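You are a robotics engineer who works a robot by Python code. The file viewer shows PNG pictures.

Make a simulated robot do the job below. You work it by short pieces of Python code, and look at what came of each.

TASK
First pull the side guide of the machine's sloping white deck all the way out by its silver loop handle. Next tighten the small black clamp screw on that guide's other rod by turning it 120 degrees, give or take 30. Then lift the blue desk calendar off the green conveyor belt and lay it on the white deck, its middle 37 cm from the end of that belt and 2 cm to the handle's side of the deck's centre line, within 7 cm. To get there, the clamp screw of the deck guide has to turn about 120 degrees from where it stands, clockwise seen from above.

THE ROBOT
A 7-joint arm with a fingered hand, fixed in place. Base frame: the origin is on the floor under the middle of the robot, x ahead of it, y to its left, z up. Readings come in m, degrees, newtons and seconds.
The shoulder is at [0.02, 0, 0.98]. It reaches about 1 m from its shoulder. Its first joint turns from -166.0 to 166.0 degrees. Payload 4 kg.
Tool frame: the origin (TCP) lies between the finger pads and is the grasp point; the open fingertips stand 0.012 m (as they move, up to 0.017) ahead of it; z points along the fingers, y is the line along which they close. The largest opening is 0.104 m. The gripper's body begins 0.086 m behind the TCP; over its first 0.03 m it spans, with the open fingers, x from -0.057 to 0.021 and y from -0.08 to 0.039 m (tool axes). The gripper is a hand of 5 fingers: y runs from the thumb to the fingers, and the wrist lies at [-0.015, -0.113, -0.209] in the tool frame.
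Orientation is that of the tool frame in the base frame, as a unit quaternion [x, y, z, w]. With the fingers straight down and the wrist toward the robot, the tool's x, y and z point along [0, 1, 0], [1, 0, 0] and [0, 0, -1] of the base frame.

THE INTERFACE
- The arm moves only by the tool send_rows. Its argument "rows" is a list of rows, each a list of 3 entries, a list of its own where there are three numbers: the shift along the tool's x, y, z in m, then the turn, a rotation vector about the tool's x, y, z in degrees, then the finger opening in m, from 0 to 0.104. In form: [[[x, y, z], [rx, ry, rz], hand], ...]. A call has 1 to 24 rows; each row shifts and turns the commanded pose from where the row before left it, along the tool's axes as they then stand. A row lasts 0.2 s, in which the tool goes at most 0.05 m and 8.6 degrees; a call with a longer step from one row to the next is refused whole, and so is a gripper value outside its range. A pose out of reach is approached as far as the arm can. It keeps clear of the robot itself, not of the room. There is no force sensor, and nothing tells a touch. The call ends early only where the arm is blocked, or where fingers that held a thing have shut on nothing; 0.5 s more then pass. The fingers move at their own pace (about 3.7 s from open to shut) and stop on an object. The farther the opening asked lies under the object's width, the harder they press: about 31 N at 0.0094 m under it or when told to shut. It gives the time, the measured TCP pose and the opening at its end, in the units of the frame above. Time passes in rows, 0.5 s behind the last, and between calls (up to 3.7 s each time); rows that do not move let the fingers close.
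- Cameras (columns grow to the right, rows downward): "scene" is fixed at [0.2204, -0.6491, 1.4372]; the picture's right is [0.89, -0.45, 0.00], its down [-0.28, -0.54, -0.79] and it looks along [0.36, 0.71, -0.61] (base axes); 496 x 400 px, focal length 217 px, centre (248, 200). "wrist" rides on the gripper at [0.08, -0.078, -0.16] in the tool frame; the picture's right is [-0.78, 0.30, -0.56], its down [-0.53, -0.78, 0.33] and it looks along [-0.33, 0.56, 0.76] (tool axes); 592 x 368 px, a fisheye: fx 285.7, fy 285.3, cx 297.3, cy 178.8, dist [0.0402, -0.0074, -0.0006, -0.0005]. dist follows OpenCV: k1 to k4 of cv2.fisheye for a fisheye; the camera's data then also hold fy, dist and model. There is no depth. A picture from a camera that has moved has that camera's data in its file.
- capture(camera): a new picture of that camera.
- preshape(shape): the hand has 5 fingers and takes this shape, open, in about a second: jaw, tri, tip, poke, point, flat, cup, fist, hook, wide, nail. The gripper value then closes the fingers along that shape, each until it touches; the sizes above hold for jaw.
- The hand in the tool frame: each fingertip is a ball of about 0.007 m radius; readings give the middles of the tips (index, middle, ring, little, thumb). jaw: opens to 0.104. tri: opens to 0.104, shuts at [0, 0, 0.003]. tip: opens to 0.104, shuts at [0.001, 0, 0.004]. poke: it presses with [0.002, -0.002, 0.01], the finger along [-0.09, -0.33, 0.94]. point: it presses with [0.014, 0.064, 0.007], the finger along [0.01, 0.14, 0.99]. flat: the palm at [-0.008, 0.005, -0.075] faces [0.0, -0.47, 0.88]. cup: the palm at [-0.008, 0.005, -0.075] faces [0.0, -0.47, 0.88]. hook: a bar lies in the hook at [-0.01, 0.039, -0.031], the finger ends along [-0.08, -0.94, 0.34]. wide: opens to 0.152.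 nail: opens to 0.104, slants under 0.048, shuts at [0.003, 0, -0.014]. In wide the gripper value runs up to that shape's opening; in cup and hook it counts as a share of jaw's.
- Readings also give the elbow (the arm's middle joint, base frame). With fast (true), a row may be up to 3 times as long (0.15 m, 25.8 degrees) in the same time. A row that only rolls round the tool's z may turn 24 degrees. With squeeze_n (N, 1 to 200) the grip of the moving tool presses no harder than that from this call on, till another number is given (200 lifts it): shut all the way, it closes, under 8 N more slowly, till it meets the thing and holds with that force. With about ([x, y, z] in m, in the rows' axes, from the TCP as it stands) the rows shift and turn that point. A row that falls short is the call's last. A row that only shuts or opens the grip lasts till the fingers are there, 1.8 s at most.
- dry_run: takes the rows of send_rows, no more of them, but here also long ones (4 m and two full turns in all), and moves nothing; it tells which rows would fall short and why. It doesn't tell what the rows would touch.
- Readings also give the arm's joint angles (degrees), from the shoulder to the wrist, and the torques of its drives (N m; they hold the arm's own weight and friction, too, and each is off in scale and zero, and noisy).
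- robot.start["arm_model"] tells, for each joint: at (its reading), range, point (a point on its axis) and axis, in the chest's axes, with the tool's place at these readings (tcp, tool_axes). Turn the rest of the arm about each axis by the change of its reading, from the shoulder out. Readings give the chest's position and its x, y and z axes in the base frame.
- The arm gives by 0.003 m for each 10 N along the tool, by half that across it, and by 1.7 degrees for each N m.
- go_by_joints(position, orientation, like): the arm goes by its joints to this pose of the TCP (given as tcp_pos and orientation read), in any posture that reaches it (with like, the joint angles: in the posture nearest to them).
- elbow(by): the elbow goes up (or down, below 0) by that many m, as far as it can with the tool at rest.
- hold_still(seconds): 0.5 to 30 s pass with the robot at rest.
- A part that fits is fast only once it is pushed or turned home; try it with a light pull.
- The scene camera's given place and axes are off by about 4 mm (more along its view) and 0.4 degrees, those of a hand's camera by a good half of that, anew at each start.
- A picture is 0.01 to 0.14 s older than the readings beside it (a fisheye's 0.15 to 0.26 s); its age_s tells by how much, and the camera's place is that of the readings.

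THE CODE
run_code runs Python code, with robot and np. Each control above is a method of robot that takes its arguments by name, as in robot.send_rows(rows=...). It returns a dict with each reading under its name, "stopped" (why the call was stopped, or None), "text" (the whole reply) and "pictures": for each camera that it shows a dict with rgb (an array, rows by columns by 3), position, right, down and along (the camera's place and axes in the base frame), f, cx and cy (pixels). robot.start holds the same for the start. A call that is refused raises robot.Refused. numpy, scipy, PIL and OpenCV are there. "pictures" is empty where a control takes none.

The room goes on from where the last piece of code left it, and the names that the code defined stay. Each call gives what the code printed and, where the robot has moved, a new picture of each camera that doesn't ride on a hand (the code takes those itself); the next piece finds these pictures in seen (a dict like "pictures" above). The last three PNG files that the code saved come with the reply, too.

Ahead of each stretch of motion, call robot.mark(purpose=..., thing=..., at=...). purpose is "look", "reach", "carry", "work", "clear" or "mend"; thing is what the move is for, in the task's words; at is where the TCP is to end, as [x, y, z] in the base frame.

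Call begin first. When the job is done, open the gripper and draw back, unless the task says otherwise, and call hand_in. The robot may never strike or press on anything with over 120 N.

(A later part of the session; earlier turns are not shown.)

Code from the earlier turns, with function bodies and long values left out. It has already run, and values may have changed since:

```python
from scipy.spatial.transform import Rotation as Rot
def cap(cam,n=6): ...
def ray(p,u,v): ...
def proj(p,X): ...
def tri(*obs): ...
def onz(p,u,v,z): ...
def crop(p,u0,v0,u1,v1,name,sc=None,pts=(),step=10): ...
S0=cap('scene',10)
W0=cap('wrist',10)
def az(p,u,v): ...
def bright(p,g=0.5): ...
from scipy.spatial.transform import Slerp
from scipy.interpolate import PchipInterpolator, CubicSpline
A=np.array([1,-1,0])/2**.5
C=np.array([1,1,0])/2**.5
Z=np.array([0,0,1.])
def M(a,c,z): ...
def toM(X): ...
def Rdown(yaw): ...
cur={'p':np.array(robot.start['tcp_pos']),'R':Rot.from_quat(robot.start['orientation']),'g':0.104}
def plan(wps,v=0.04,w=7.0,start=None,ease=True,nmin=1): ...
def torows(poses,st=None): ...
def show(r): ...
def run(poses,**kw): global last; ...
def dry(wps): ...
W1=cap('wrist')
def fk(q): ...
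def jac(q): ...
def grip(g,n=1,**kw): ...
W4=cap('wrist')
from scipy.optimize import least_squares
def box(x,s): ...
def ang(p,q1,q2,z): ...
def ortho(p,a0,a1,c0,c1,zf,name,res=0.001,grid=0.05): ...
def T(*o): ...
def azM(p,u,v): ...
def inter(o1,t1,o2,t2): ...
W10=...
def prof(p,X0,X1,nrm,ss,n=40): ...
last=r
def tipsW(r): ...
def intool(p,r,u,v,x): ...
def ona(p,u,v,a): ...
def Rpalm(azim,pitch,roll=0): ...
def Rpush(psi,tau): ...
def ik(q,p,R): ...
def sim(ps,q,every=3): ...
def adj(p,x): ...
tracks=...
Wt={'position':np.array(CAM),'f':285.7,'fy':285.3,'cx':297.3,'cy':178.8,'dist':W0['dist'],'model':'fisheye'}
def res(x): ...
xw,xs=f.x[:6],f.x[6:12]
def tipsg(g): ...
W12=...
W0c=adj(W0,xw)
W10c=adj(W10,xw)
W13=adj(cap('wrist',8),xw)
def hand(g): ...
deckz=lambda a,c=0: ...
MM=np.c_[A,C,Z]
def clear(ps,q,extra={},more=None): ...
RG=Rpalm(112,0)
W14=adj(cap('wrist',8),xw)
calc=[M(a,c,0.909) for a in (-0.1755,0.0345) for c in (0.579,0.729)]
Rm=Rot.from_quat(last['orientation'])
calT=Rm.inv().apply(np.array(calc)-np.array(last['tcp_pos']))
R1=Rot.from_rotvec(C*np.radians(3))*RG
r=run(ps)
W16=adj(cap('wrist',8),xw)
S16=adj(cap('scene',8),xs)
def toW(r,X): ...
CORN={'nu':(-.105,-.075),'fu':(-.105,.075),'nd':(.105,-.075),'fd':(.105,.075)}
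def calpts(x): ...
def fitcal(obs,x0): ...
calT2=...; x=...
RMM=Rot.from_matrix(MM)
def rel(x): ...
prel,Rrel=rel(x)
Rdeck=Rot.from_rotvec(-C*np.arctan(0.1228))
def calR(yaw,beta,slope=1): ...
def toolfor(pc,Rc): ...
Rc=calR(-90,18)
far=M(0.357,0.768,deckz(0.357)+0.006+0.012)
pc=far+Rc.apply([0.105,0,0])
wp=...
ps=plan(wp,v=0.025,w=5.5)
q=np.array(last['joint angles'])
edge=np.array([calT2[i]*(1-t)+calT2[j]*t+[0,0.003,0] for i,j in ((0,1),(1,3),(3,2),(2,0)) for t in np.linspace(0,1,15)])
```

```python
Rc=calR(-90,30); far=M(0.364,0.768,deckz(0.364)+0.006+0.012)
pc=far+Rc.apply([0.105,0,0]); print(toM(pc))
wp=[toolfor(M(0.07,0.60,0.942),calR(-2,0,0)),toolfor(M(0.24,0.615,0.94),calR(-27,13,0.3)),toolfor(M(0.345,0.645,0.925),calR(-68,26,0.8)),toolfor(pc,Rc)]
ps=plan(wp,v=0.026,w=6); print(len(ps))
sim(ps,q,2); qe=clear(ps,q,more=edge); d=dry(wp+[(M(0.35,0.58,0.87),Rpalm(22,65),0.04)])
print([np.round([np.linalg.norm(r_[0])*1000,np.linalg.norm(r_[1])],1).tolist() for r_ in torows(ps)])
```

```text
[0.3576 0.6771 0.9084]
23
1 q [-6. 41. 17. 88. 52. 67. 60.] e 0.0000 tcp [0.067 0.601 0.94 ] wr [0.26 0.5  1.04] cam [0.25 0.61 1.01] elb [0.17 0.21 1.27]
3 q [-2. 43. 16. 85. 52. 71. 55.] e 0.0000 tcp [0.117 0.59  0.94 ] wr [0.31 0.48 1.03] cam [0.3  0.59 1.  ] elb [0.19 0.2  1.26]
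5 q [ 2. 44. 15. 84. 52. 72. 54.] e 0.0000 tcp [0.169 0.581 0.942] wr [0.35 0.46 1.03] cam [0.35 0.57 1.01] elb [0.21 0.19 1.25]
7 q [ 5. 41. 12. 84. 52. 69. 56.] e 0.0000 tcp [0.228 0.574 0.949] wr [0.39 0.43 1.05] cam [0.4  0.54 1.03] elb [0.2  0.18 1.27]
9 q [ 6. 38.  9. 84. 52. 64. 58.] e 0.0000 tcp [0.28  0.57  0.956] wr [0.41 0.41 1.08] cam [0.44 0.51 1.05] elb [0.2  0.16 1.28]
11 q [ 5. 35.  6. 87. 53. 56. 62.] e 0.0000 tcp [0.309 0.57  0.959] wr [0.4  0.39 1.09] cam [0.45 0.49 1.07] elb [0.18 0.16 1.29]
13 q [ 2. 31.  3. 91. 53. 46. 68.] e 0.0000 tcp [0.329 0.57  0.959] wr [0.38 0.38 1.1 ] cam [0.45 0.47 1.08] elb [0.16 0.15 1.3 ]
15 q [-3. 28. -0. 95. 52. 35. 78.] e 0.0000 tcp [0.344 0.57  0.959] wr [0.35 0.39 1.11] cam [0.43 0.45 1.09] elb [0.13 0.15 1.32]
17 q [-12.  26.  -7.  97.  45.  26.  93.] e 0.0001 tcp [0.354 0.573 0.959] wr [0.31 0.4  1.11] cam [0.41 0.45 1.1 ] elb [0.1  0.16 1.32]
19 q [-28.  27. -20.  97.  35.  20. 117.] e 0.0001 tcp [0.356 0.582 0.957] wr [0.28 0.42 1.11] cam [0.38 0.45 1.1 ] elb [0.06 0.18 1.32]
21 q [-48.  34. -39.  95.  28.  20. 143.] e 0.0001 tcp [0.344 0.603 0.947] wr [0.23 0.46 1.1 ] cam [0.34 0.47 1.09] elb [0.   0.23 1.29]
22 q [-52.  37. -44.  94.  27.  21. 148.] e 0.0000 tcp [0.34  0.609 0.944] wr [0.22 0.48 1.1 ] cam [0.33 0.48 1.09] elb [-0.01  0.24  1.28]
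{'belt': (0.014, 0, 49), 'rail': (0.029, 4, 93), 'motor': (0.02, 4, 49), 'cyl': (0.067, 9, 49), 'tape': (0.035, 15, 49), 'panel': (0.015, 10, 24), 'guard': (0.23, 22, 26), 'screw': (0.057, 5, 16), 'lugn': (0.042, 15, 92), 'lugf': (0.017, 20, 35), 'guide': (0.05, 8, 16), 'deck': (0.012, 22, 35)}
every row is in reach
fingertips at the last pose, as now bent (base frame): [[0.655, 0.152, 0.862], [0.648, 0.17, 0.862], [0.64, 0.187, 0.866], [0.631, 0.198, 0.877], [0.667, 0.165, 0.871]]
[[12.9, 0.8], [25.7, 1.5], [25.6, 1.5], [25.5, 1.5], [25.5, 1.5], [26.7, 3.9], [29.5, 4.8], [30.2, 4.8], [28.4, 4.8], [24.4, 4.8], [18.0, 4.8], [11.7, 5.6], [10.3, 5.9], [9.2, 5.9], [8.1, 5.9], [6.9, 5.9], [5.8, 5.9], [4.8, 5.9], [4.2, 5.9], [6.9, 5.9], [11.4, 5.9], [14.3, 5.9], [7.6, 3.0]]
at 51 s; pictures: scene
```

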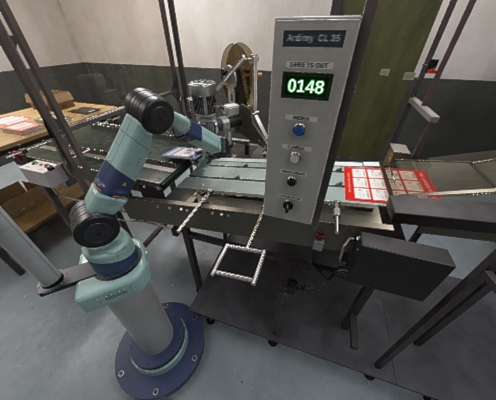

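```python
wp=[toolfor(M(0.065,0.595,0.941),calR(-3,0,0)),toolfor(M(0.205,0.615,0.94),calR(-32,12,0.3)),toolfor(M(0.33,0.645,0.93),calR(-72,26,0.8)),toolfor(pc,Rc)]
ps=plan(wp,v=0.026,w=6); print(len(ps))
sim(ps,q,4); qe=clear(ps,q,more=edge); d=dry(wp)
```

```text
21
3 q [-1. 43. 16. 87. 53. 70. 54.] e 0.0000 tcp [0.119 0.583 0.94 ] wr [0.31 0.47 1.03] cam [0.3  0.58 1.  ] elb [0.19 0.2  1.26]
7 q [ 5. 36. 12. 92. 56. 62. 55.] e 0.0000 tcp [0.218 0.566 0.949] wr [0.36 0.41 1.06] cam [0.39 0.51 1.03] elb [0.18 0.16 1.29]
11 q [ 2. 28.  6. 98. 58. 43. 66.] e 0.0000 tcp [0.285 0.564 0.96 ] wr [0.34 0.38 1.09] cam [0.41 0.46 1.07] elb [0.14 0.14 1.32]
15 q [-12.  23.  -4. 101.  47.  24.  93.] e 0.0001 tcp [0.326 0.568 0.963] wr [0.29 0.39 1.11] cam [0.39 0.44 1.1 ] elb [0.1  0.14 1.33]
19 q [-48.  33. -38.  95.  26.  20. 144.] e 0.0001 tcp [0.341 0.602 0.949] wr [0.23 0.46 1.1 ] cam [0.34 0.47 1.09] elb [0.   0.22 1.3 ]
20 q [-52.  36. -43.  94.  25.  21. 150.] e 0.0000 tcp [0.34  0.609 0.944] wr [0.22 0.48 1.1 ] cam [0.33 0.48 1.09] elb [-0.01  0.24  1.29]
{'belt': (0.014, 0, 49), 'rail': (0.026, 4, 93), 'motor': (0.021, 0, 64), 'cyl': (0.065, 9, 51), 'tape': (0.035, 13, 49), 'panel': (0.062, 12, 25), 'guard': (0.233, 20, 26), 'screw': (0.044, 6, 16), 'lugn': (0.05, 15, 91), 'lugf': (0.016, 18, 35), 'guide': (0.042, 7, 16), 'deck': (0.012, 20, 40)}
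every row is in reach
fingertips at the last pose, as now bent (base frame): [[0.678, 0.18, 0.937], [0.669, 0.196, 0.93], [0.658, 0.21, 0.925], [0.642, 0.219, 0.926], [0.676, 0.194, 0.951]]
at 51 s; pictures: scene
```

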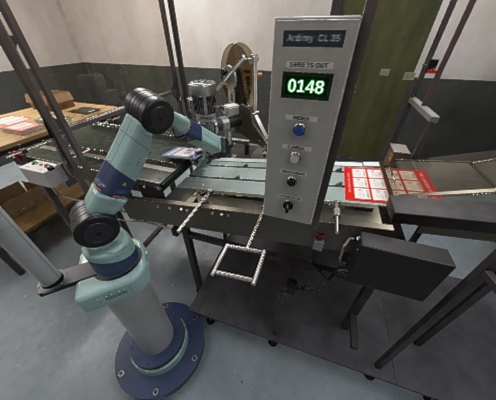

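```python
robot.mark(purpose='carry',thing='blue desk calendar',at=M(0.35,0.585,0.86).round(3).tolist())
r=run(ps)
W17=adj(cap('wrist',8),xw); S17=adj(cap('scene',8),xs)
print([toM(x).tolist() for x in toW(r,calT2)])
crop(bright(W17,0.8),0,0,592,368,'a.png',step=20,pts=list(toW(r,calT2)))
crop(bright(S17,0.7),180,110,290,220,'b.png',pts=list(toW(r,calT2)))
crop(W17,140,130,360,320,'c.png',pts=list(toW(r,calT2)))
```

```text
t 55.8 stopped None tcp [0.6722, 0.1913, 0.9427] M [0.34   0.6106 0.9427] err(M) [-0.0004  0.0014 -0.0016] rot err [-0.15 -0.11  0.1 ] gap 0.004
 q [-52.0, 36.8, -43.1, 93.4, 26.6, 21.5, 148.9] tau [-0.29, -19.18, -4.76, -8.85, 0.04, -1.22, 0.03] elbow [0.1609, 0.1796, 1.2833]
 tips [[0.0048, 0.0103, 0.0025], [-0.0103, 0.0099, 0.0036], [-0.026, 0.0092, -0.0013], [-0.0424, 0.0075, -0.0126], [-0.0001, -0.0081, 0.0028]]
[[0.2889, 0.7692, 0.8454], [0.4378, 0.7692, 0.8632], [0.2764, 0.5875, 0.95], [0.4254, 0.5876, 0.9678]]
a.png origin 0 0 scale 2
b.png origin 180 110 scale 10
c.png origin 140 130 scale 5
at 56 s; pictures: scene, a.png, b.png, c.png
```

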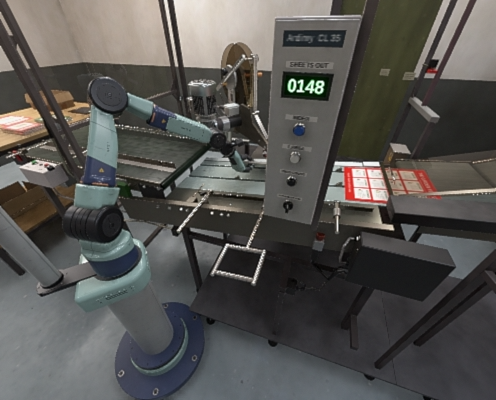

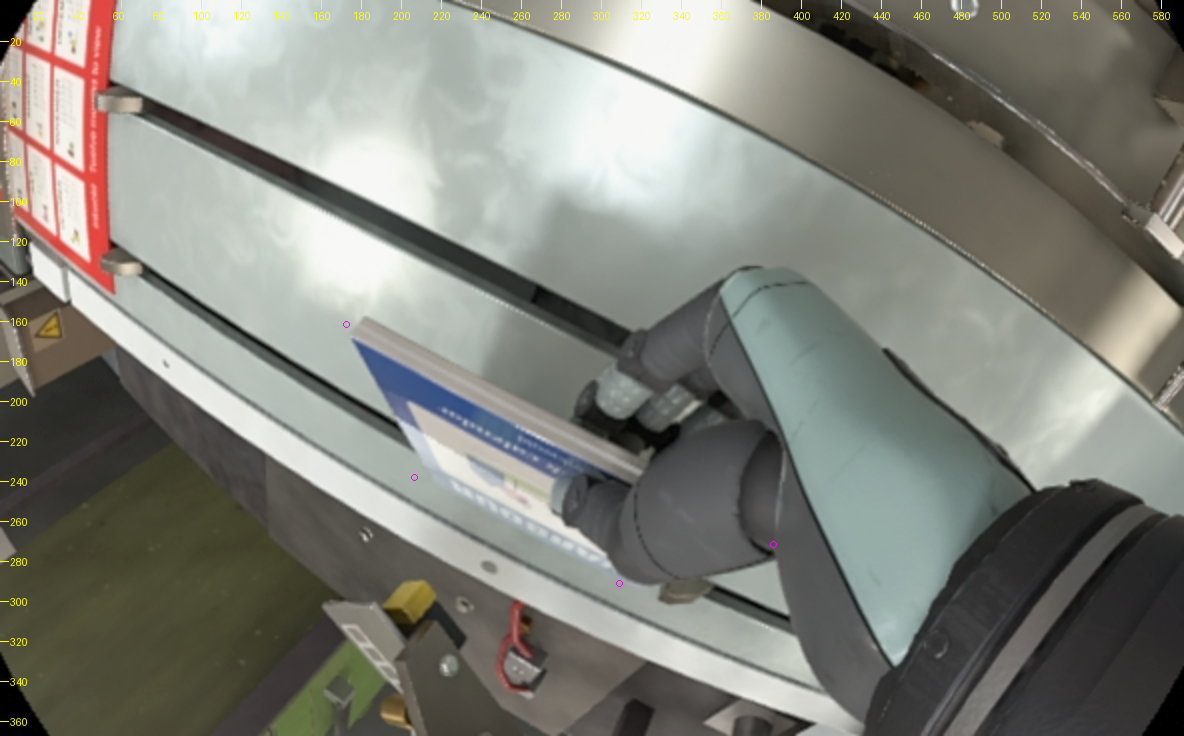

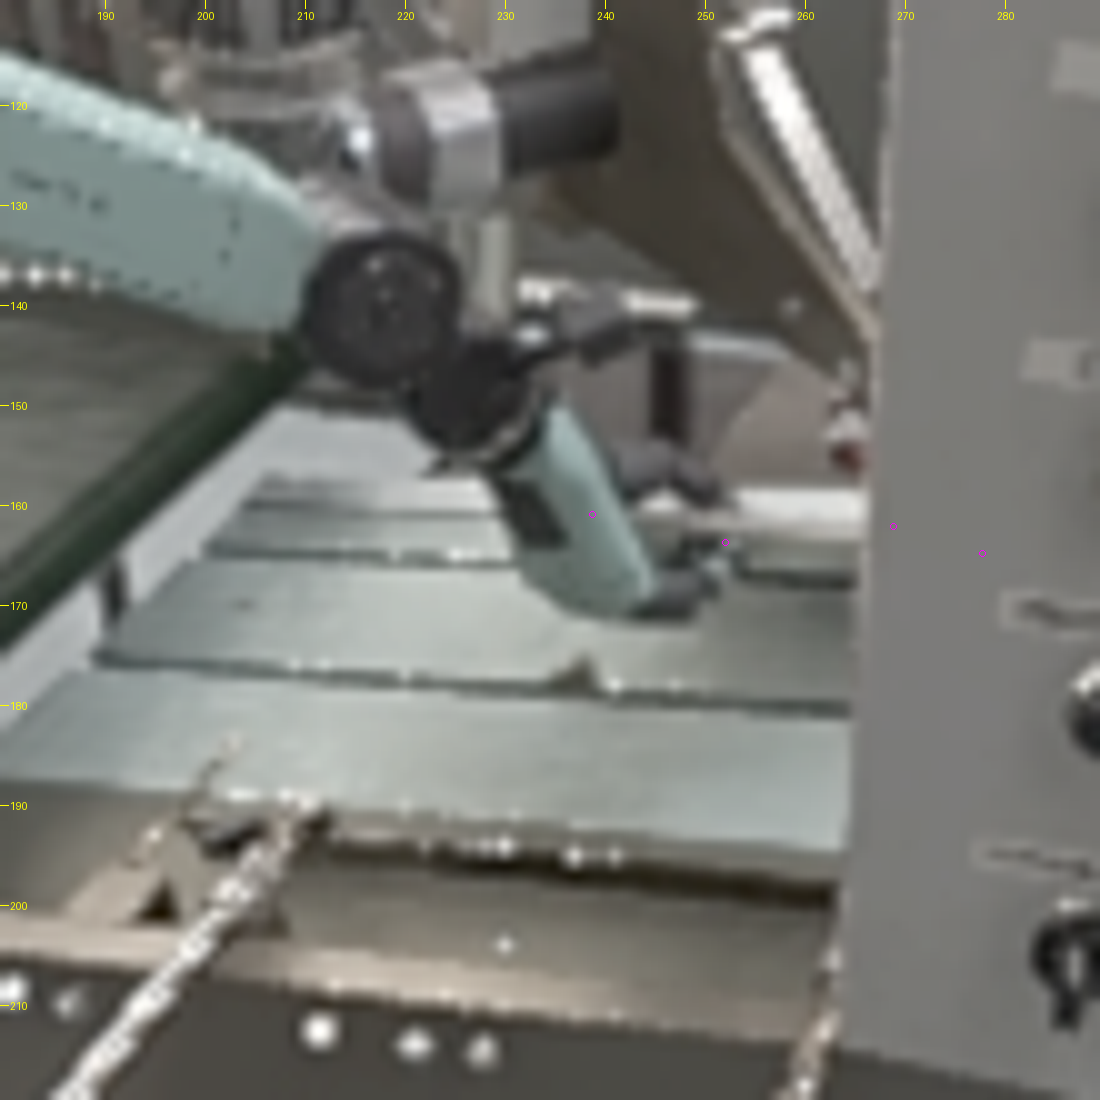

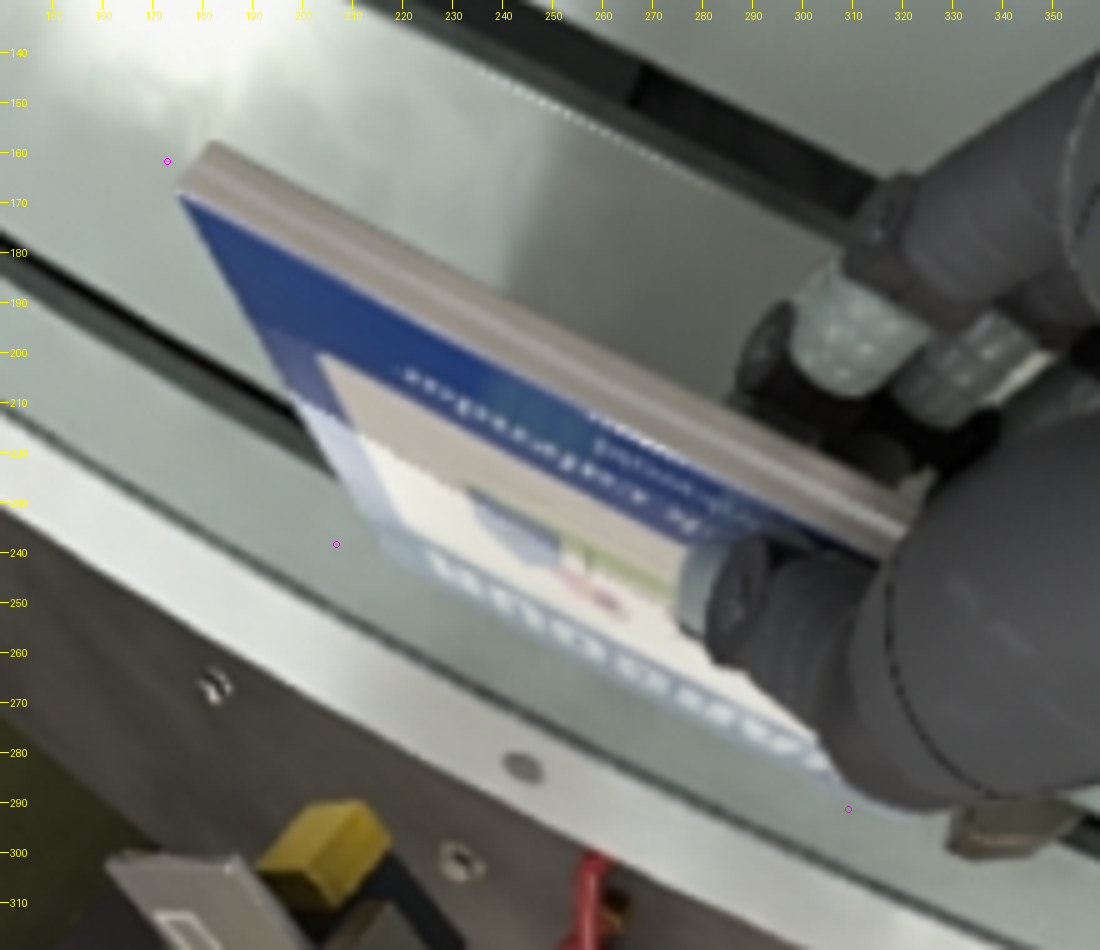

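```python
CORN.update({'wfd':(.0665,.0605),'wnd':(.0665,-.0605),'wfu':(-.043,.0605),'wnu':(-.043,-.0605),'house':(0.0142,0.0285),'flower':(-0.0015,0.0152)})
x0=np.r_[toM(pc),(RMM.inv()*Rc).as_rotvec()]
obs=[(W17,'fd',(174.3,167.3)),(W17,'fu',(215.5,239)),(W17,'wfd',(202.5,199.5)),(W17,'flower',(259,248))]
def rs(x):
    P=calpts(x); o=[proj(p,P[k])-q for p,k,q in obs]
    oo,dd=ray(W17,316,241.3); n=np.cross(P['fd']-oo,P['nd']-oo); o.append([285*dd@n/np.linalg.norm(n)])
    oo,dd=ray(W17,304,284.5); n=np.cross(P['fu']-oo,P['nu']-oo); o.append([285*dd@n/np.linalg.norm(n)])
    o.append([(rel(x)[0][2]+0.0015)/0.001])
    return np.concatenate(o)
f=least_squares(rs,x0,x_scale=0.01); x=f.x; print(f.fun.round(1)); print({k:toM(v).tolist() for k,v in calpts(x).items()})
Rcn=RMM*Rot.from_rotvec(x[3:]); print((RMM.inv()*Rdeck.inv()*Rcn).as_euler('ZYX',degrees=True), rel(x)[0])
print('far corners above deck',[round(toM(calpts(x)[k])[2]-deckz(toM(calpts(x)[k])[0])-0.0052,4) for k in ('nu','fu')])
W4c=adj(W4,xw)
print('deck screw',T((W17,244,283),(W0c,294,84),(W4c,415,96),(W10c,405.5,128)),deckz(0.375))
ortho(W17,0.15,0.55,0.45,0.9,deckz,'a.png',res=0.0005,grid=0.02)
ortho(W0c,0.15,0.55,0.45,0.9,deckz,'b.png',res=0.0005,grid=0.02)
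```

```text
[ 0.1  0.2  0.6  0.6  0.9  0.2 -1.4 -1.5  0.7  0.1 -2.1]
{'nu': [0.2768, 0.7595, 0.8446], 'fu': [0.4259, 0.7644, 0.8598], 'nd': [0.2711, 0.5821, 0.9567], 'fd': [0.4203, 0.5869, 0.9719], 'wfd': [0.4069, 0.619, 0.9499], 'wnd': [0.2866, 0.6151, 0.9376], 'wfu': [0.4098, 0.7115, 0.8914], 'wnu': [0.2895, 0.7076, 0.8792], 'house': [0.3765, 0.6621, 0.9187], 'flower': [0.3637, 0.675, 0.909]}
[-87.40127706 -32.22822095  -1.40199822] [ 0.07154494 -0.00695194 -0.00364688]
far corners above deck [np.float64(0.0118), np.float64(0.0087)]
deck screw ([0.3702, 0.845, 0.8427], [0.0048, 0.001, 0.0037, 0.0013]) 0.8396196
at 56 s; pictures: a.png, b.png
```

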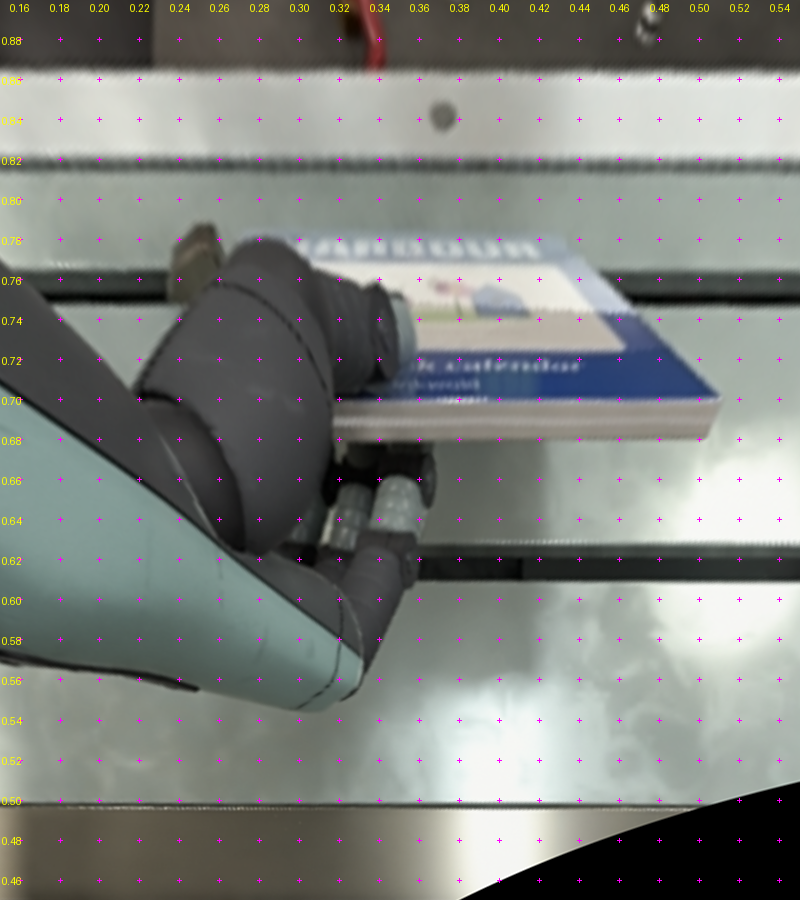

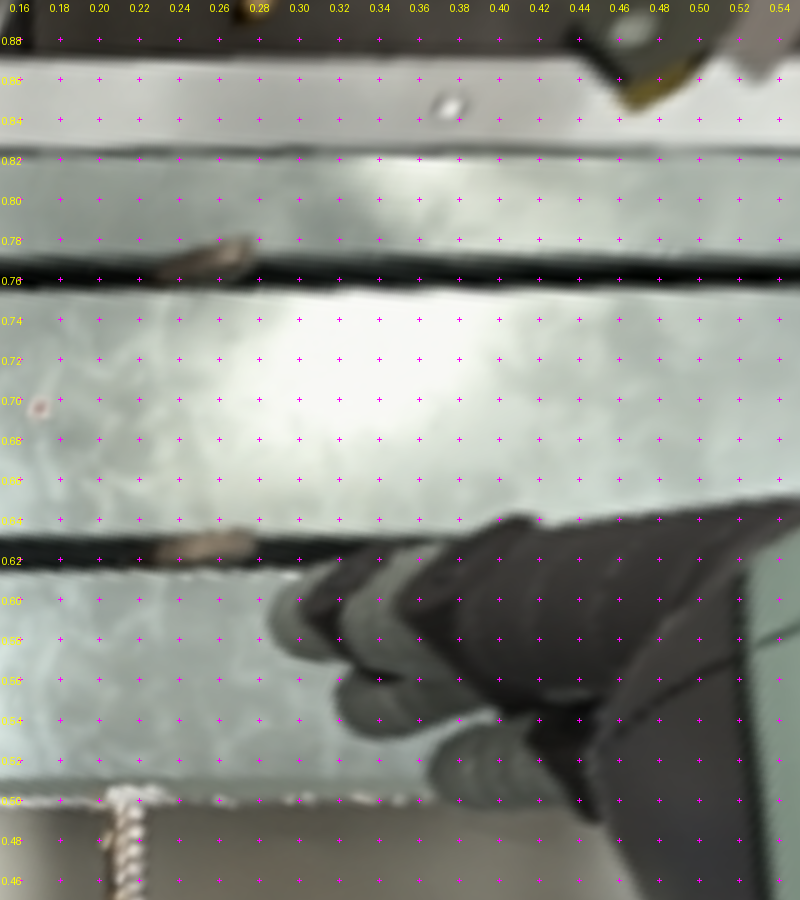

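```python
def unadj(p,x):
    q=dict(p); B2=np.c_[p['right'],p['down'],p['along']]; B=B2@Rot.from_rotvec(x[3:6]).as_matrix().T
    q['position']=p['position']-B@x[:3]; q['right'],q['down'],q['along']=B.T; return q
W12r,W14r,W17r=[unadj(p,xw) for p in (W12,W14,W17)]
tr=dict(tracks)
tr['dot2']=tracks['dot2']+[(W14r,255,128)]
tr['dscrew']=[(W17r,244,283.3),(W0,294,84),(W4,415,96),(W10,406,128),(W1,306.5,33)]
tr['bolt1']=tracks['bolt1']+[(W17r,223.7,332)]
tr['warn']=tracks['warn']+[(W17r,24,162.5)]
tr['red']=[(W17r,57,146),(S0,343.5,166),(W0,386.5,91),(W1,415,94),(W4,511,203),(W10,495,191)]
tr['cnu']=[(W12r,218.5,312),(W0,26,212),(S0,142.3,152.3)]
tracks2=tracks; tracks=tr; keys=list(tracks); X0=[tri(*tracks[k])[0] for k in keys]
f=least_squares(res,np.r_[np.zeros(12),np.concatenate(X0)],x_scale=0.01,loss='soft_l1')
xw2,xs2=f.x[:6],f.x[6:12]; print(xw2.round(4),xs2.round(4),np.sqrt(np.mean(f.fun**2)))
for i,k in enumerate(keys): X=toM(f.x[12+3*i:15+3*i]); print(k,X,round(X[2]-deckz(X[0]),4))
W17n=adj(W17r,xw2); W0n=adj(W0,xw2); S0n=adj(S0,xs2)
for dz in (0,-0.004,-0.008):
    o=[]
    for p,a0,a1 in ((W17n,0.49,0.54),(W0n,0.1,0.2),(S0n,0.28,0.33),(adj(W1,xw2),0.3,0.4)):
        for cs in (np.arange(0.735,0.79,0.001),np.arange(0.595,0.65,0.001)):
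            I=prof(p,M(a0,0,deckz(a0)+dz),M(a1,0,deckz(a1)+dz),C,cs).mean(1); w_=np.clip(np.percentile(I,70)*0.8-I,0,None); o.append(round((w_*cs).sum()/w_.sum(),4))
    print(dz,np.array(o))
```

```text
[ 0.0015 -0.0041  0.001  -0.0046 -0.001   0.002 ] [ 0.0006 -0.0021 -0.0002  0.0005  0.001   0.0028] 0.7757607454742558
tray [0.3024 0.4034 0.8275] -0.0032
dot1 [0.1692 0.6936 0.8127] -0.0016
dot2 [0.015  0.6943 0.7926] -0.0028
house [-0.1784  0.6873  0.9099] 0.1382
flower [-0.1946  0.6746  0.9095] 0.1398
cnd [-0.0928  0.5812  0.9089] 0.1267
cfd [-0.0854  0.73    0.9097] 0.1266
hup [0.3965 0.0891 0.8809] 0.0386
hdn [0.5235 0.0873 0.8956] 0.0377
foot [-0.0248  0.4607  0.9029] 0.1124
wing [0.1875 0.3691 0.8851] 0.0685
bolt1 [0.3517 0.8078 0.9404] 0.1036
bolt2 [0.305  0.8365 0.9609] 0.1299
warn [1.0243 0.9974 0.8891] -0.0303
dscrew [0.3709 0.8428 0.8407] 0.0016
red [0.7762 0.8052 0.8894] 0.0005
cnu [-0.3026  0.5907  0.907 ] 0.1506
0 [0.7559 0.6193 0.7592 0.6206 0.7529 0.6133 0.7518 0.6143]
-0.004 [0.7604 0.6216 0.7612 0.6217 0.7604 0.6198 0.7571 0.6184]
-0.008 [0.7649 0.6239 0.7633 0.6228 0.7678 0.6263 0.7624 0.6224]
at 56 s; pictures: none, as the robot has not moved
```

```python
xw,xs=xw2,xs2
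deckz=lambda a,c=0:0.8102+0.1228*(a-0.168)
N=Rdeck.apply(Z); Ad=Rdeck.apply(A)
def D(a,c,h): return M(a,c,deckz(a))+N*h
def toD(X):
    h=(X-M(0.168,0,0.8102))@N; m=toM(X-N*h); return np.round([m[0],m[1],h],4)
def tipoff(g): return np.array([-0.011,0.007+max(g,0.006)/2,0.004])
tip0=cur['p']+cur['R'].apply(tipoff(0)); print('tip',toD(tip0))
W17=W17n; f=least_squares(rs,x0,x_scale=0.01); x=f.x; Rcn=RMM*Rot.from_rotvec(x[3:])
fe=[calpts(x)[k]-Rcn.apply([0,0,0.006]) for k in ('nu','fu')]; print('far bottom corners',[toD(p) for p in fe],'L',np.linalg.norm(np.cross(tip0-fe[0],(fe[1]-fe[0])/0.15)))
Rl=Rdeck.inv()*cur['R']; zz=Rl.apply([0,0,1]); print('az',np.degrees(np.arctan2(zz[1],zz[0])),'pitch',-np.degrees(np.arcsin(zz[2])),'x up',np.degrees(np.arcsin(Rl.apply([1,0,0])[2])))
def seq(keys):
    """keys: (row index, tip position, R, g)"""
    Tt=[k[0] for k in keys]; fp=PchipInterpolator(Tt,np.array([k[1] for k in keys])); fr=Slerp(Tt,Rot.concatenate([k[2] for k in keys]))
    out=[]
    for t in range(1,Tt[-1]+1):
        g=float(np.interp(t,Tt,[k[3] for k in keys])); R=fr(t); out.append((fp(t)-R.apply(tipoff(g)),R,g))
    return out
```

```text
tip [0.3465 0.6119 0.099 ]
far bottom corners [array([0.2793, 0.7571, 0.0162]), array([0.428 , 0.7618, 0.0124])] L 0.1696514315311653
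az 22.152253878460584 pitch 19.69647413407147 x up 13.806634738153742
at 56 s; pictures: none, as the robot has not moved
```

```python
def Rlay(az_,pitch,xup): return Rdeck*Rpalm(az_,0,-xup)*Rot.from_euler('x',-pitch,degrees=True)
K1=[(0,tip0,cur['R'],0.0),(3,D(0.352,0.629,0.086),Rlay(21,21,13),0.0),(6,D(0.352,0.617,0.058),Rlay(22,25,12),0.0),(9,D(0.352,0.611,0.036),Rlay(27,31,11),0.02),(14,D(0.352,0.598,0.014),Rlay(40,42,10),0.045)]
ps=seq(K1); q=np.array(last['joint angles'])
print([np.round([np.linalg.norm(r_[0])*1000,np.linalg.norm(r_[1])],1).tolist() for r_ in torows(ps)])
print([np.degrees((cur['R'].inv()*k[2]).as_rotvec()).round(1) for k in K1])
sim(ps,q,2); qe=clear(ps,q); 
K2=[(0,)+K1[-1][1:],(4,D(0.352,0.575,0.0105),Rlay(43,52,10),0.062),(8,D(0.352,0.538,0.0105),Rlay(45,58,10),0.075)]
ps2=seq(K2); sim(ps2,qe,2); clear(ps2,qe); d=dry(ps+ps2)
```

```text
[[9.7, 2.1], [7.6, 2.1], [5.8, 2.1], [8.3, 1.3], [11.6, 1.3], [10.5, 1.3], [8.0, 2.4], [4.8, 2.4], [3.8, 2.4], [3.6, 3.1], [3.4, 3.1], [3.0, 3.1], [2.5, 3.1], [1.9, 3.1]]
[array([0., 0., 0.]), array([-2.1,  5.4,  2.9]), array([-5.8,  4. ,  3.6]), array([-10.7,  -1. ,   2.6]), array([-19. , -12.7,  -3.3])]
1 q [-54.  41. -46.  90.  27.  24. 155.] e 0.0000 tcp [0.346 0.624 0.937] wr [0.22 0.5  1.09] cam [0.33 0.49 1.08] elb [-0.02  0.26  1.27]
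3 q [-54.  43. -47.  89.  28.  25. 158.] e 0.0001 tcp [0.348 0.623 0.924] wr [0.22 0.51 1.09] cam [0.33 0.5  1.07] elb [-0.03  0.27  1.26]
5 q [-52.  44. -46.  89.  28.  27. 156.] e 0.0001 tcp [0.351 0.614 0.904] wr [0.22 0.5  1.07] cam [0.33 0.49 1.06] elb [-0.02  0.28  1.25]
7 q [-50.  45. -44.  87.  28.  31. 154.] e 0.0000 tcp [0.353 0.613 0.892] wr [0.24 0.51 1.07] cam [0.35 0.5  1.05] elb [-0.01  0.28  1.25]
9 q [-47.  45. -42.  84.  26.  36. 150.] e 0.0000 tcp [0.355 0.614 0.884] wr [0.25 0.52 1.08] cam [0.36 0.51 1.05] elb [0.   0.28 1.25]
11 q [-45.  46. -41.  81.  25.  41. 146.] e 0.0000 tcp [0.355 0.614 0.878] wr [0.26 0.53 1.08] cam [0.37 0.53 1.05] elb [0.01 0.29 1.24]
13 q [-43.  47. -39.  78.  23.  46. 143.] e 0.0000 tcp [0.355 0.614 0.874] wr [0.27 0.54 1.08] cam [0.38 0.54 1.05] elb [0.02 0.29 1.24]
{'belt': (0.212, 5, 32), 'rail': (0.19, 5, 32), 'motor': (0.148, 2, 24), 'cyl': (0.142, 13, 24), 'tape': (0.146, 13, 4), 'panel': (0.141, 9, 25), 'guard': (0.214, 2, 26), 'screw': (0.111, 6, 22), 'lugn': (0.038, 7, 14), 'lugf': (0.14, 3, 3), 'guide': (0.086, 6, 7), 'deck': (0.006, 13, 2)}
1 q [-43.  49. -41.  74.  21.  52. 144.] e 0.0000 tcp [0.355 0.61  0.872] wr [0.27 0.55 1.09] cam [0.38 0.55 1.06] elb [0.02 0.3  1.23]
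3 q [-43.  50. -41.  71.  19.  58. 144.] e 0.0000 tcp [0.354 0.602 0.872] wr [0.27 0.56 1.09] cam [0.38 0.56 1.06] elb [0.02 0.31 1.22]
5 q [-44.  50. -42.  72.  18.  61. 144.] e 0.0001 tcp [0.354 0.59  0.872] wr [0.27 0.56 1.09] cam [0.38 0.56 1.06] elb [0.02 0.31 1.22]
7 q [-44.  50. -43.  73.  16.  63. 143.] e 0.0001 tcp [0.353 0.574 0.872] wr [0.27 0.56 1.09] cam [0.38 0.56 1.06] elb [0.02 0.3  1.23]
{'belt': (0.232, 4, 29), 'rail': (0.21, 4, 30), 'motor': (0.142, 3, 24), 'cyl': (0.118, 4, 24), 'tape': (0.146, 0, 4), 'panel': (0.153, 0, 25), 'guard': (0.264, 7, 26), 'screw': (0.102, 7, 16), 'lugn': (0.054, 0, 14), 'lugf': (0.145, 0, 4), 'guide': (0.053, 7, 15), 'deck': (0.003, 7, 2)}
every row is in reach
fingertips at the last pose, as now bent (base frame): [[0.656, 0.147, 0.865], [0.645, 0.158, 0.86], [0.633, 0.168, 0.86], [0.617, 0.178, 0.866], [0.661, 0.163, 0.873]]
at 56 s; pictures: scene
```

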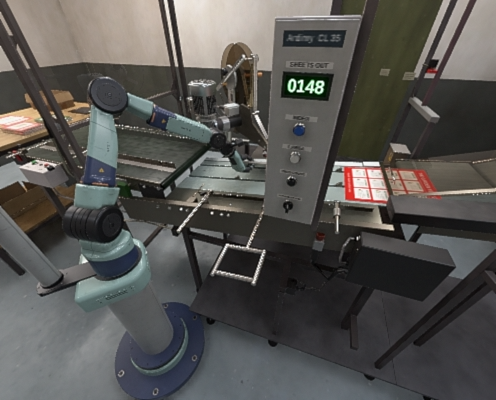

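```python
K1=[(0,tip0,cur['R'],0.0),(3,D(0.352,0.629,0.086),Rlay(25.5,20.5,14),0.0),(6,D(0.352,0.617,0.058),Rlay(26,25,13),0.0),(9,D(0.352,0.611,0.036),Rlay(30,31,11),0.02),(14,D(0.352,0.598,0.014),Rlay(45,42,10),0.045)]
ps=seq(K1); print([np.degrees((cur['R'].inv()*k[2]).as_rotvec()).round(1) for k in K1]); clear(ps,q)
robot.mark(purpose='carry',thing='blue desk calendar',at=ps[-1][0].round(3).tolist())
r=run(ps)
W18=adj(cap('wrist',8),xw); S18=adj(cap('scene',8),xs)
print([toD(t).tolist() for t in tipsW(r)])
crop(bright(W18,0.8),0,0,592,368,'a.png',step=20)
crop(bright(S18,0.7),180,110,290,220,'b.png')
```

```text
[array([0., 0., 0.]), array([-0.6,  1.6,  0.4]), array([-5. ,  0.8,  1.2]), array([-10.1,  -3.7,   1.3]), array([-17.8, -16.9,  -5.8])]
{'belt': (0.217, 5, 32), 'rail': (0.197, 5, 32), 'motor': (0.159, 3, 24), 'cyl': (0.147, 13, 24), 'tape': (0.146, 13, 4), 'panel': (0.138, 8, 25), 'guard': (0.229, 2, 26), 'screw': (0.111, 6, 22), 'lugn': (0.04, 7, 14), 'lugf': (0.142, 3, 3), 'guide': (0.086, 7, 7), 'deck': (0.006, 13, 2)}
t 59.1 stopped None tcp [0.685, 0.1848, 0.8708] M [0.3537 0.615  0.8708] err(M) [ 0.0001  0.0003 -0.0026] rot err [0.22 0.28 0.08] gap 0.0456
 q [-41.3, 46.4, -37.1, 78.1, 23.0, 45.1, 137.6] tau [0.12, -22.67, -3.79, -8.25, -0.09, -0.44, -0.06] elbow [0.2272, 0.1843, 1.2411]
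 tips [[0.0063, 0.031, 0.0042], [-0.0121, 0.0286, 0.0039], [-0.028, 0.0297, 0.0003], [-0.0429, 0.0318, -0.0122], [-0.0005, -0.0303, 0.003]]
[[0.3689, 0.5975, 0.0131], [0.3505, 0.5989, 0.0118], [0.3347, 0.5956, 0.0106], [0.3189, 0.585, 0.0146], [0.3543, 0.6375, 0.0577]]
a.png origin 0 0 scale 2
b.png origin 180 110 scale 10
at 59 s; pictures: scene, a.png, b.png
```

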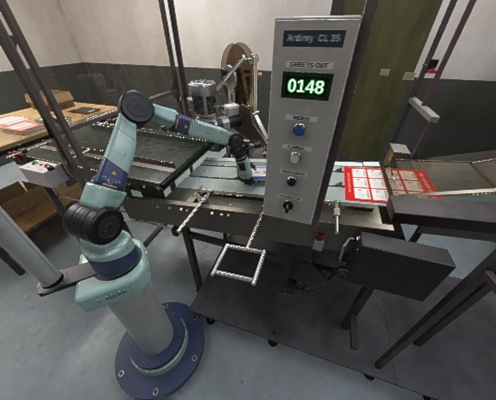

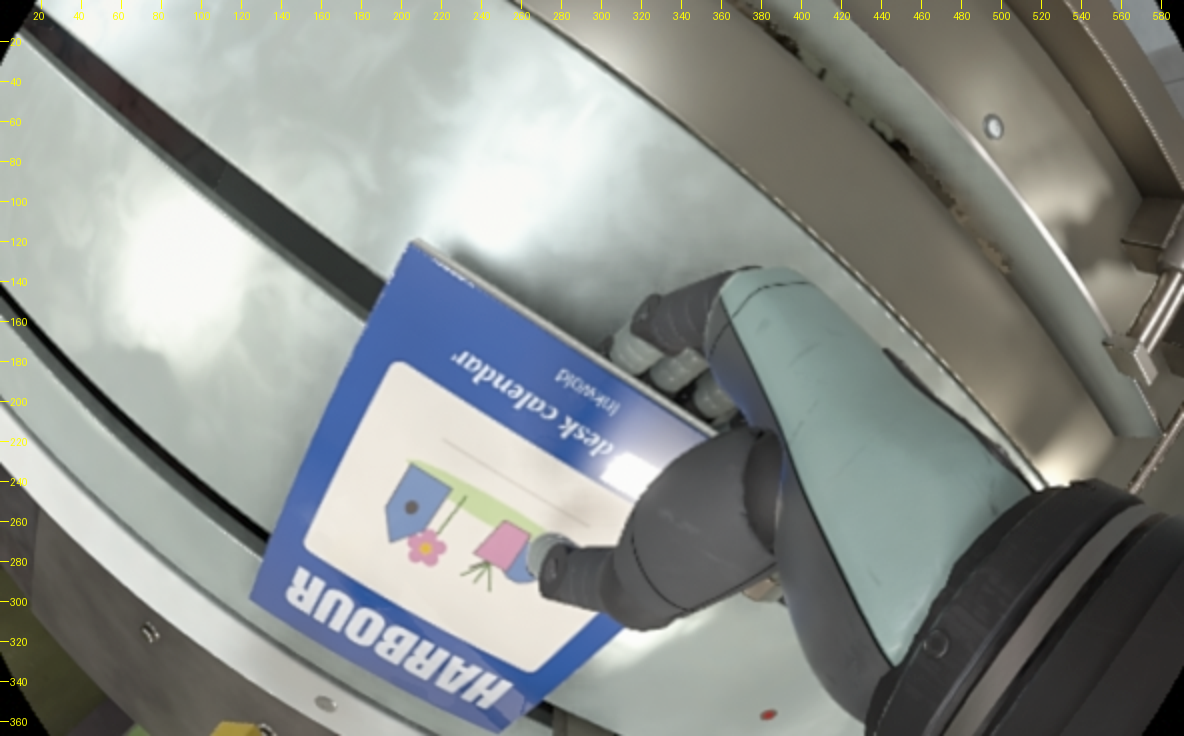

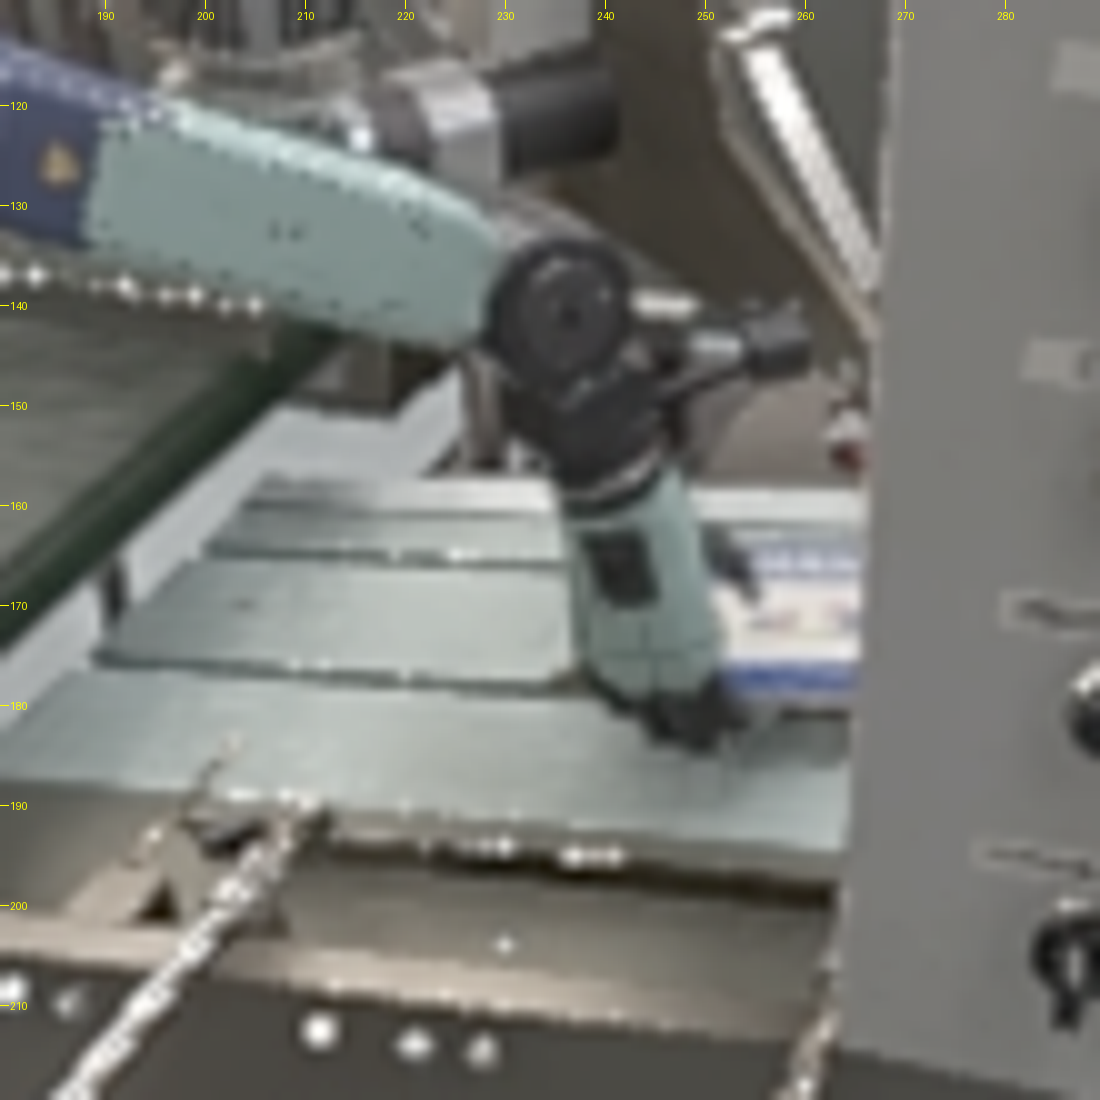

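```python
x0=np.r_[0.355,0.67,0.85,(RMM.inv()*calR(-90,8)).as_rotvec()]
x,_=fitcal([(W18,'fd',(205,120.5)),(W18,'fu',(124.5,298.5)),(W18,'nu',(249.5,365.5)),(W18,'house',(205.3,253.3)),(W18,'flower',(212.5,273.7)),(W18,'wfu',(150.5,273.5)),(W18,'wnu',(267,337)),(W18,'wfd',(198,178))],x0)
print({k:toD(v).tolist() for k,v in calpts(x).items() if len(k)==2})
K2=[(0,)+K1[-1][1:],(4,D(0.352,0.577,0.0125),Rlay(49,52,10),0.062),(8,D(0.352,0.540,0.0125),Rlay(52,58,10),0.075)]
ps2=seq(K2); clear(ps2,np.array(last['joint angles'])); d=dry(ps2)
```

```text
centre [0.3635 0.683  0.8586] rot [ -0.4 -12.4 -87.3] res [-0.1 -0.6 -0.4  0.1  0.   0.6  0.8 -0.3  0.2 -0.3  0.2 -0.5 -0.3 -0.3 -0.4  1.2]
{'nu': [0.2858, 0.783, 0.8337], 'fu': [0.4344, 0.7906, 0.8532], 'nd': [0.2926, 0.5753, 0.8641], 'fd': [0.4411, 0.583, 0.8836], 'wfd': [0.4255, 0.6203, 0.8761], 'wnd': [0.3057, 0.6141, 0.8604], 'wfu': [0.422, 0.7286, 0.8603], 'wnu': [0.3022, 0.7224, 0.8446], 'house': [0.3921, 0.6704, 0.8644], 'flower': [0.3785, 0.6852, 0.8604]}
tool [[-0.0765, -0.1002, 0.1352], [0.0711, -0.087, 0.1582], [-0.0602, 0.018, -0.0376], [0.0874, 0.0312, -0.0146], [0.0702, 0.0083, 0.0149], [-0.0489, -0.0024, -0.0037], [0.0616, -0.0534, 0.105], [-0.0574, -0.064, 0.0864], [0.0346, -0.024, 0.053], [0.0203, -0.034, 0.0639]]
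{'nu': [0.2869, 0.783, 0.009], 'fu': [0.4356, 0.7906, 0.0102], 'nd': [0.2972, 0.5753, 0.0383], 'fd': [0.4459, 0.583, 0.0395]}
{'belt': (0.237, 5, 29), 'rail': (0.215, 5, 30), 'motor': (0.145, 5, 24), 'cyl': (0.121, 4, 24), 'tape': (0.145, 1, 4), 'panel': (0.156, 0, 25), 'guard': (0.266, 7, 26), 'screw': (0.103, 7, 16), 'lugn': (0.057, 0, 3), 'lugf': (0.141, 2, 4), 'guide': (0.051, 7, 15), 'deck': (0.005, 7, 2)}
every row is in reach
fingertips at the last pose, as now bent (base frame): [[0.648, 0.135, 0.855], [0.636, 0.147, 0.851], [0.621, 0.155, 0.849], [0.603, 0.159, 0.854], [0.668, 0.185, 0.885]]
at 59 s; pictures: scene
```

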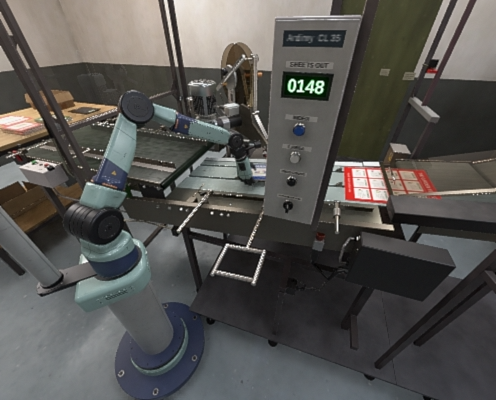

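```python
K2=[(0,)+K1[-1][1:],(4,D(0.350,0.571,0.012),Rlay(48,50,10),0.06),(9,D(0.348,0.532,0.012),Rlay(52,58,10),0.075)]
ps2=seq(K2)
robot.mark(purpose='clear',thing='blue desk calendar',at=ps2[-1][0].round(3).tolist())
r=run(ps2)
W19=adj(cap('wrist',8),xw); S19=adj(cap('scene',8),xs)
print([toD(t).tolist() for t in tipsW(r)])
crop(bright(W19,0.8),0,0,592,368,'a.png',step=20)
crop(bright(S19,0.7),180,110,290,220,'b.png')
ortho(W19,0.15,0.55,0.45,0.9,lambda a,c:deckz(a)+0.006,'c.png',res=0.0005,grid=0.02)
```

```text
t 61.5 stopped None tcp [0.6447, 0.1567, 0.8719] M [0.3451 0.5667 0.8719] err(M) [ 0.0003 -0.0014 -0.0008] rot err [-0.04  0.03  0.2 ] gap 0.0732
 q [-44.5, 47.6, -41.4, 75.9, 14.2, 59.8, 137.4] tau [0.57, -21.44, -4.57, -7.72, -0.44, 0.02, -0.02] elbow [0.22, 0.1924, 1.2369]
 tips [[0.0062, 0.0441, 0.0039], [-0.0111, 0.0445, 0.0041], [-0.0277, 0.0449, 0.0001], [-0.0416, 0.0439, -0.0129], [-0.0001, -0.0452, 0.0027]]
[[0.3646, 0.5329, 0.0145], [0.3479, 0.5306, 0.0111], [0.3315, 0.5262, 0.0114], [0.3168, 0.5183, 0.0204], [0.3414, 0.6057, 0.061]]
a.png origin 0 0 scale 2
b.png origin 180 110 scale 10
at 62 s; pictures: scene, a.png, b.png, c.png
```

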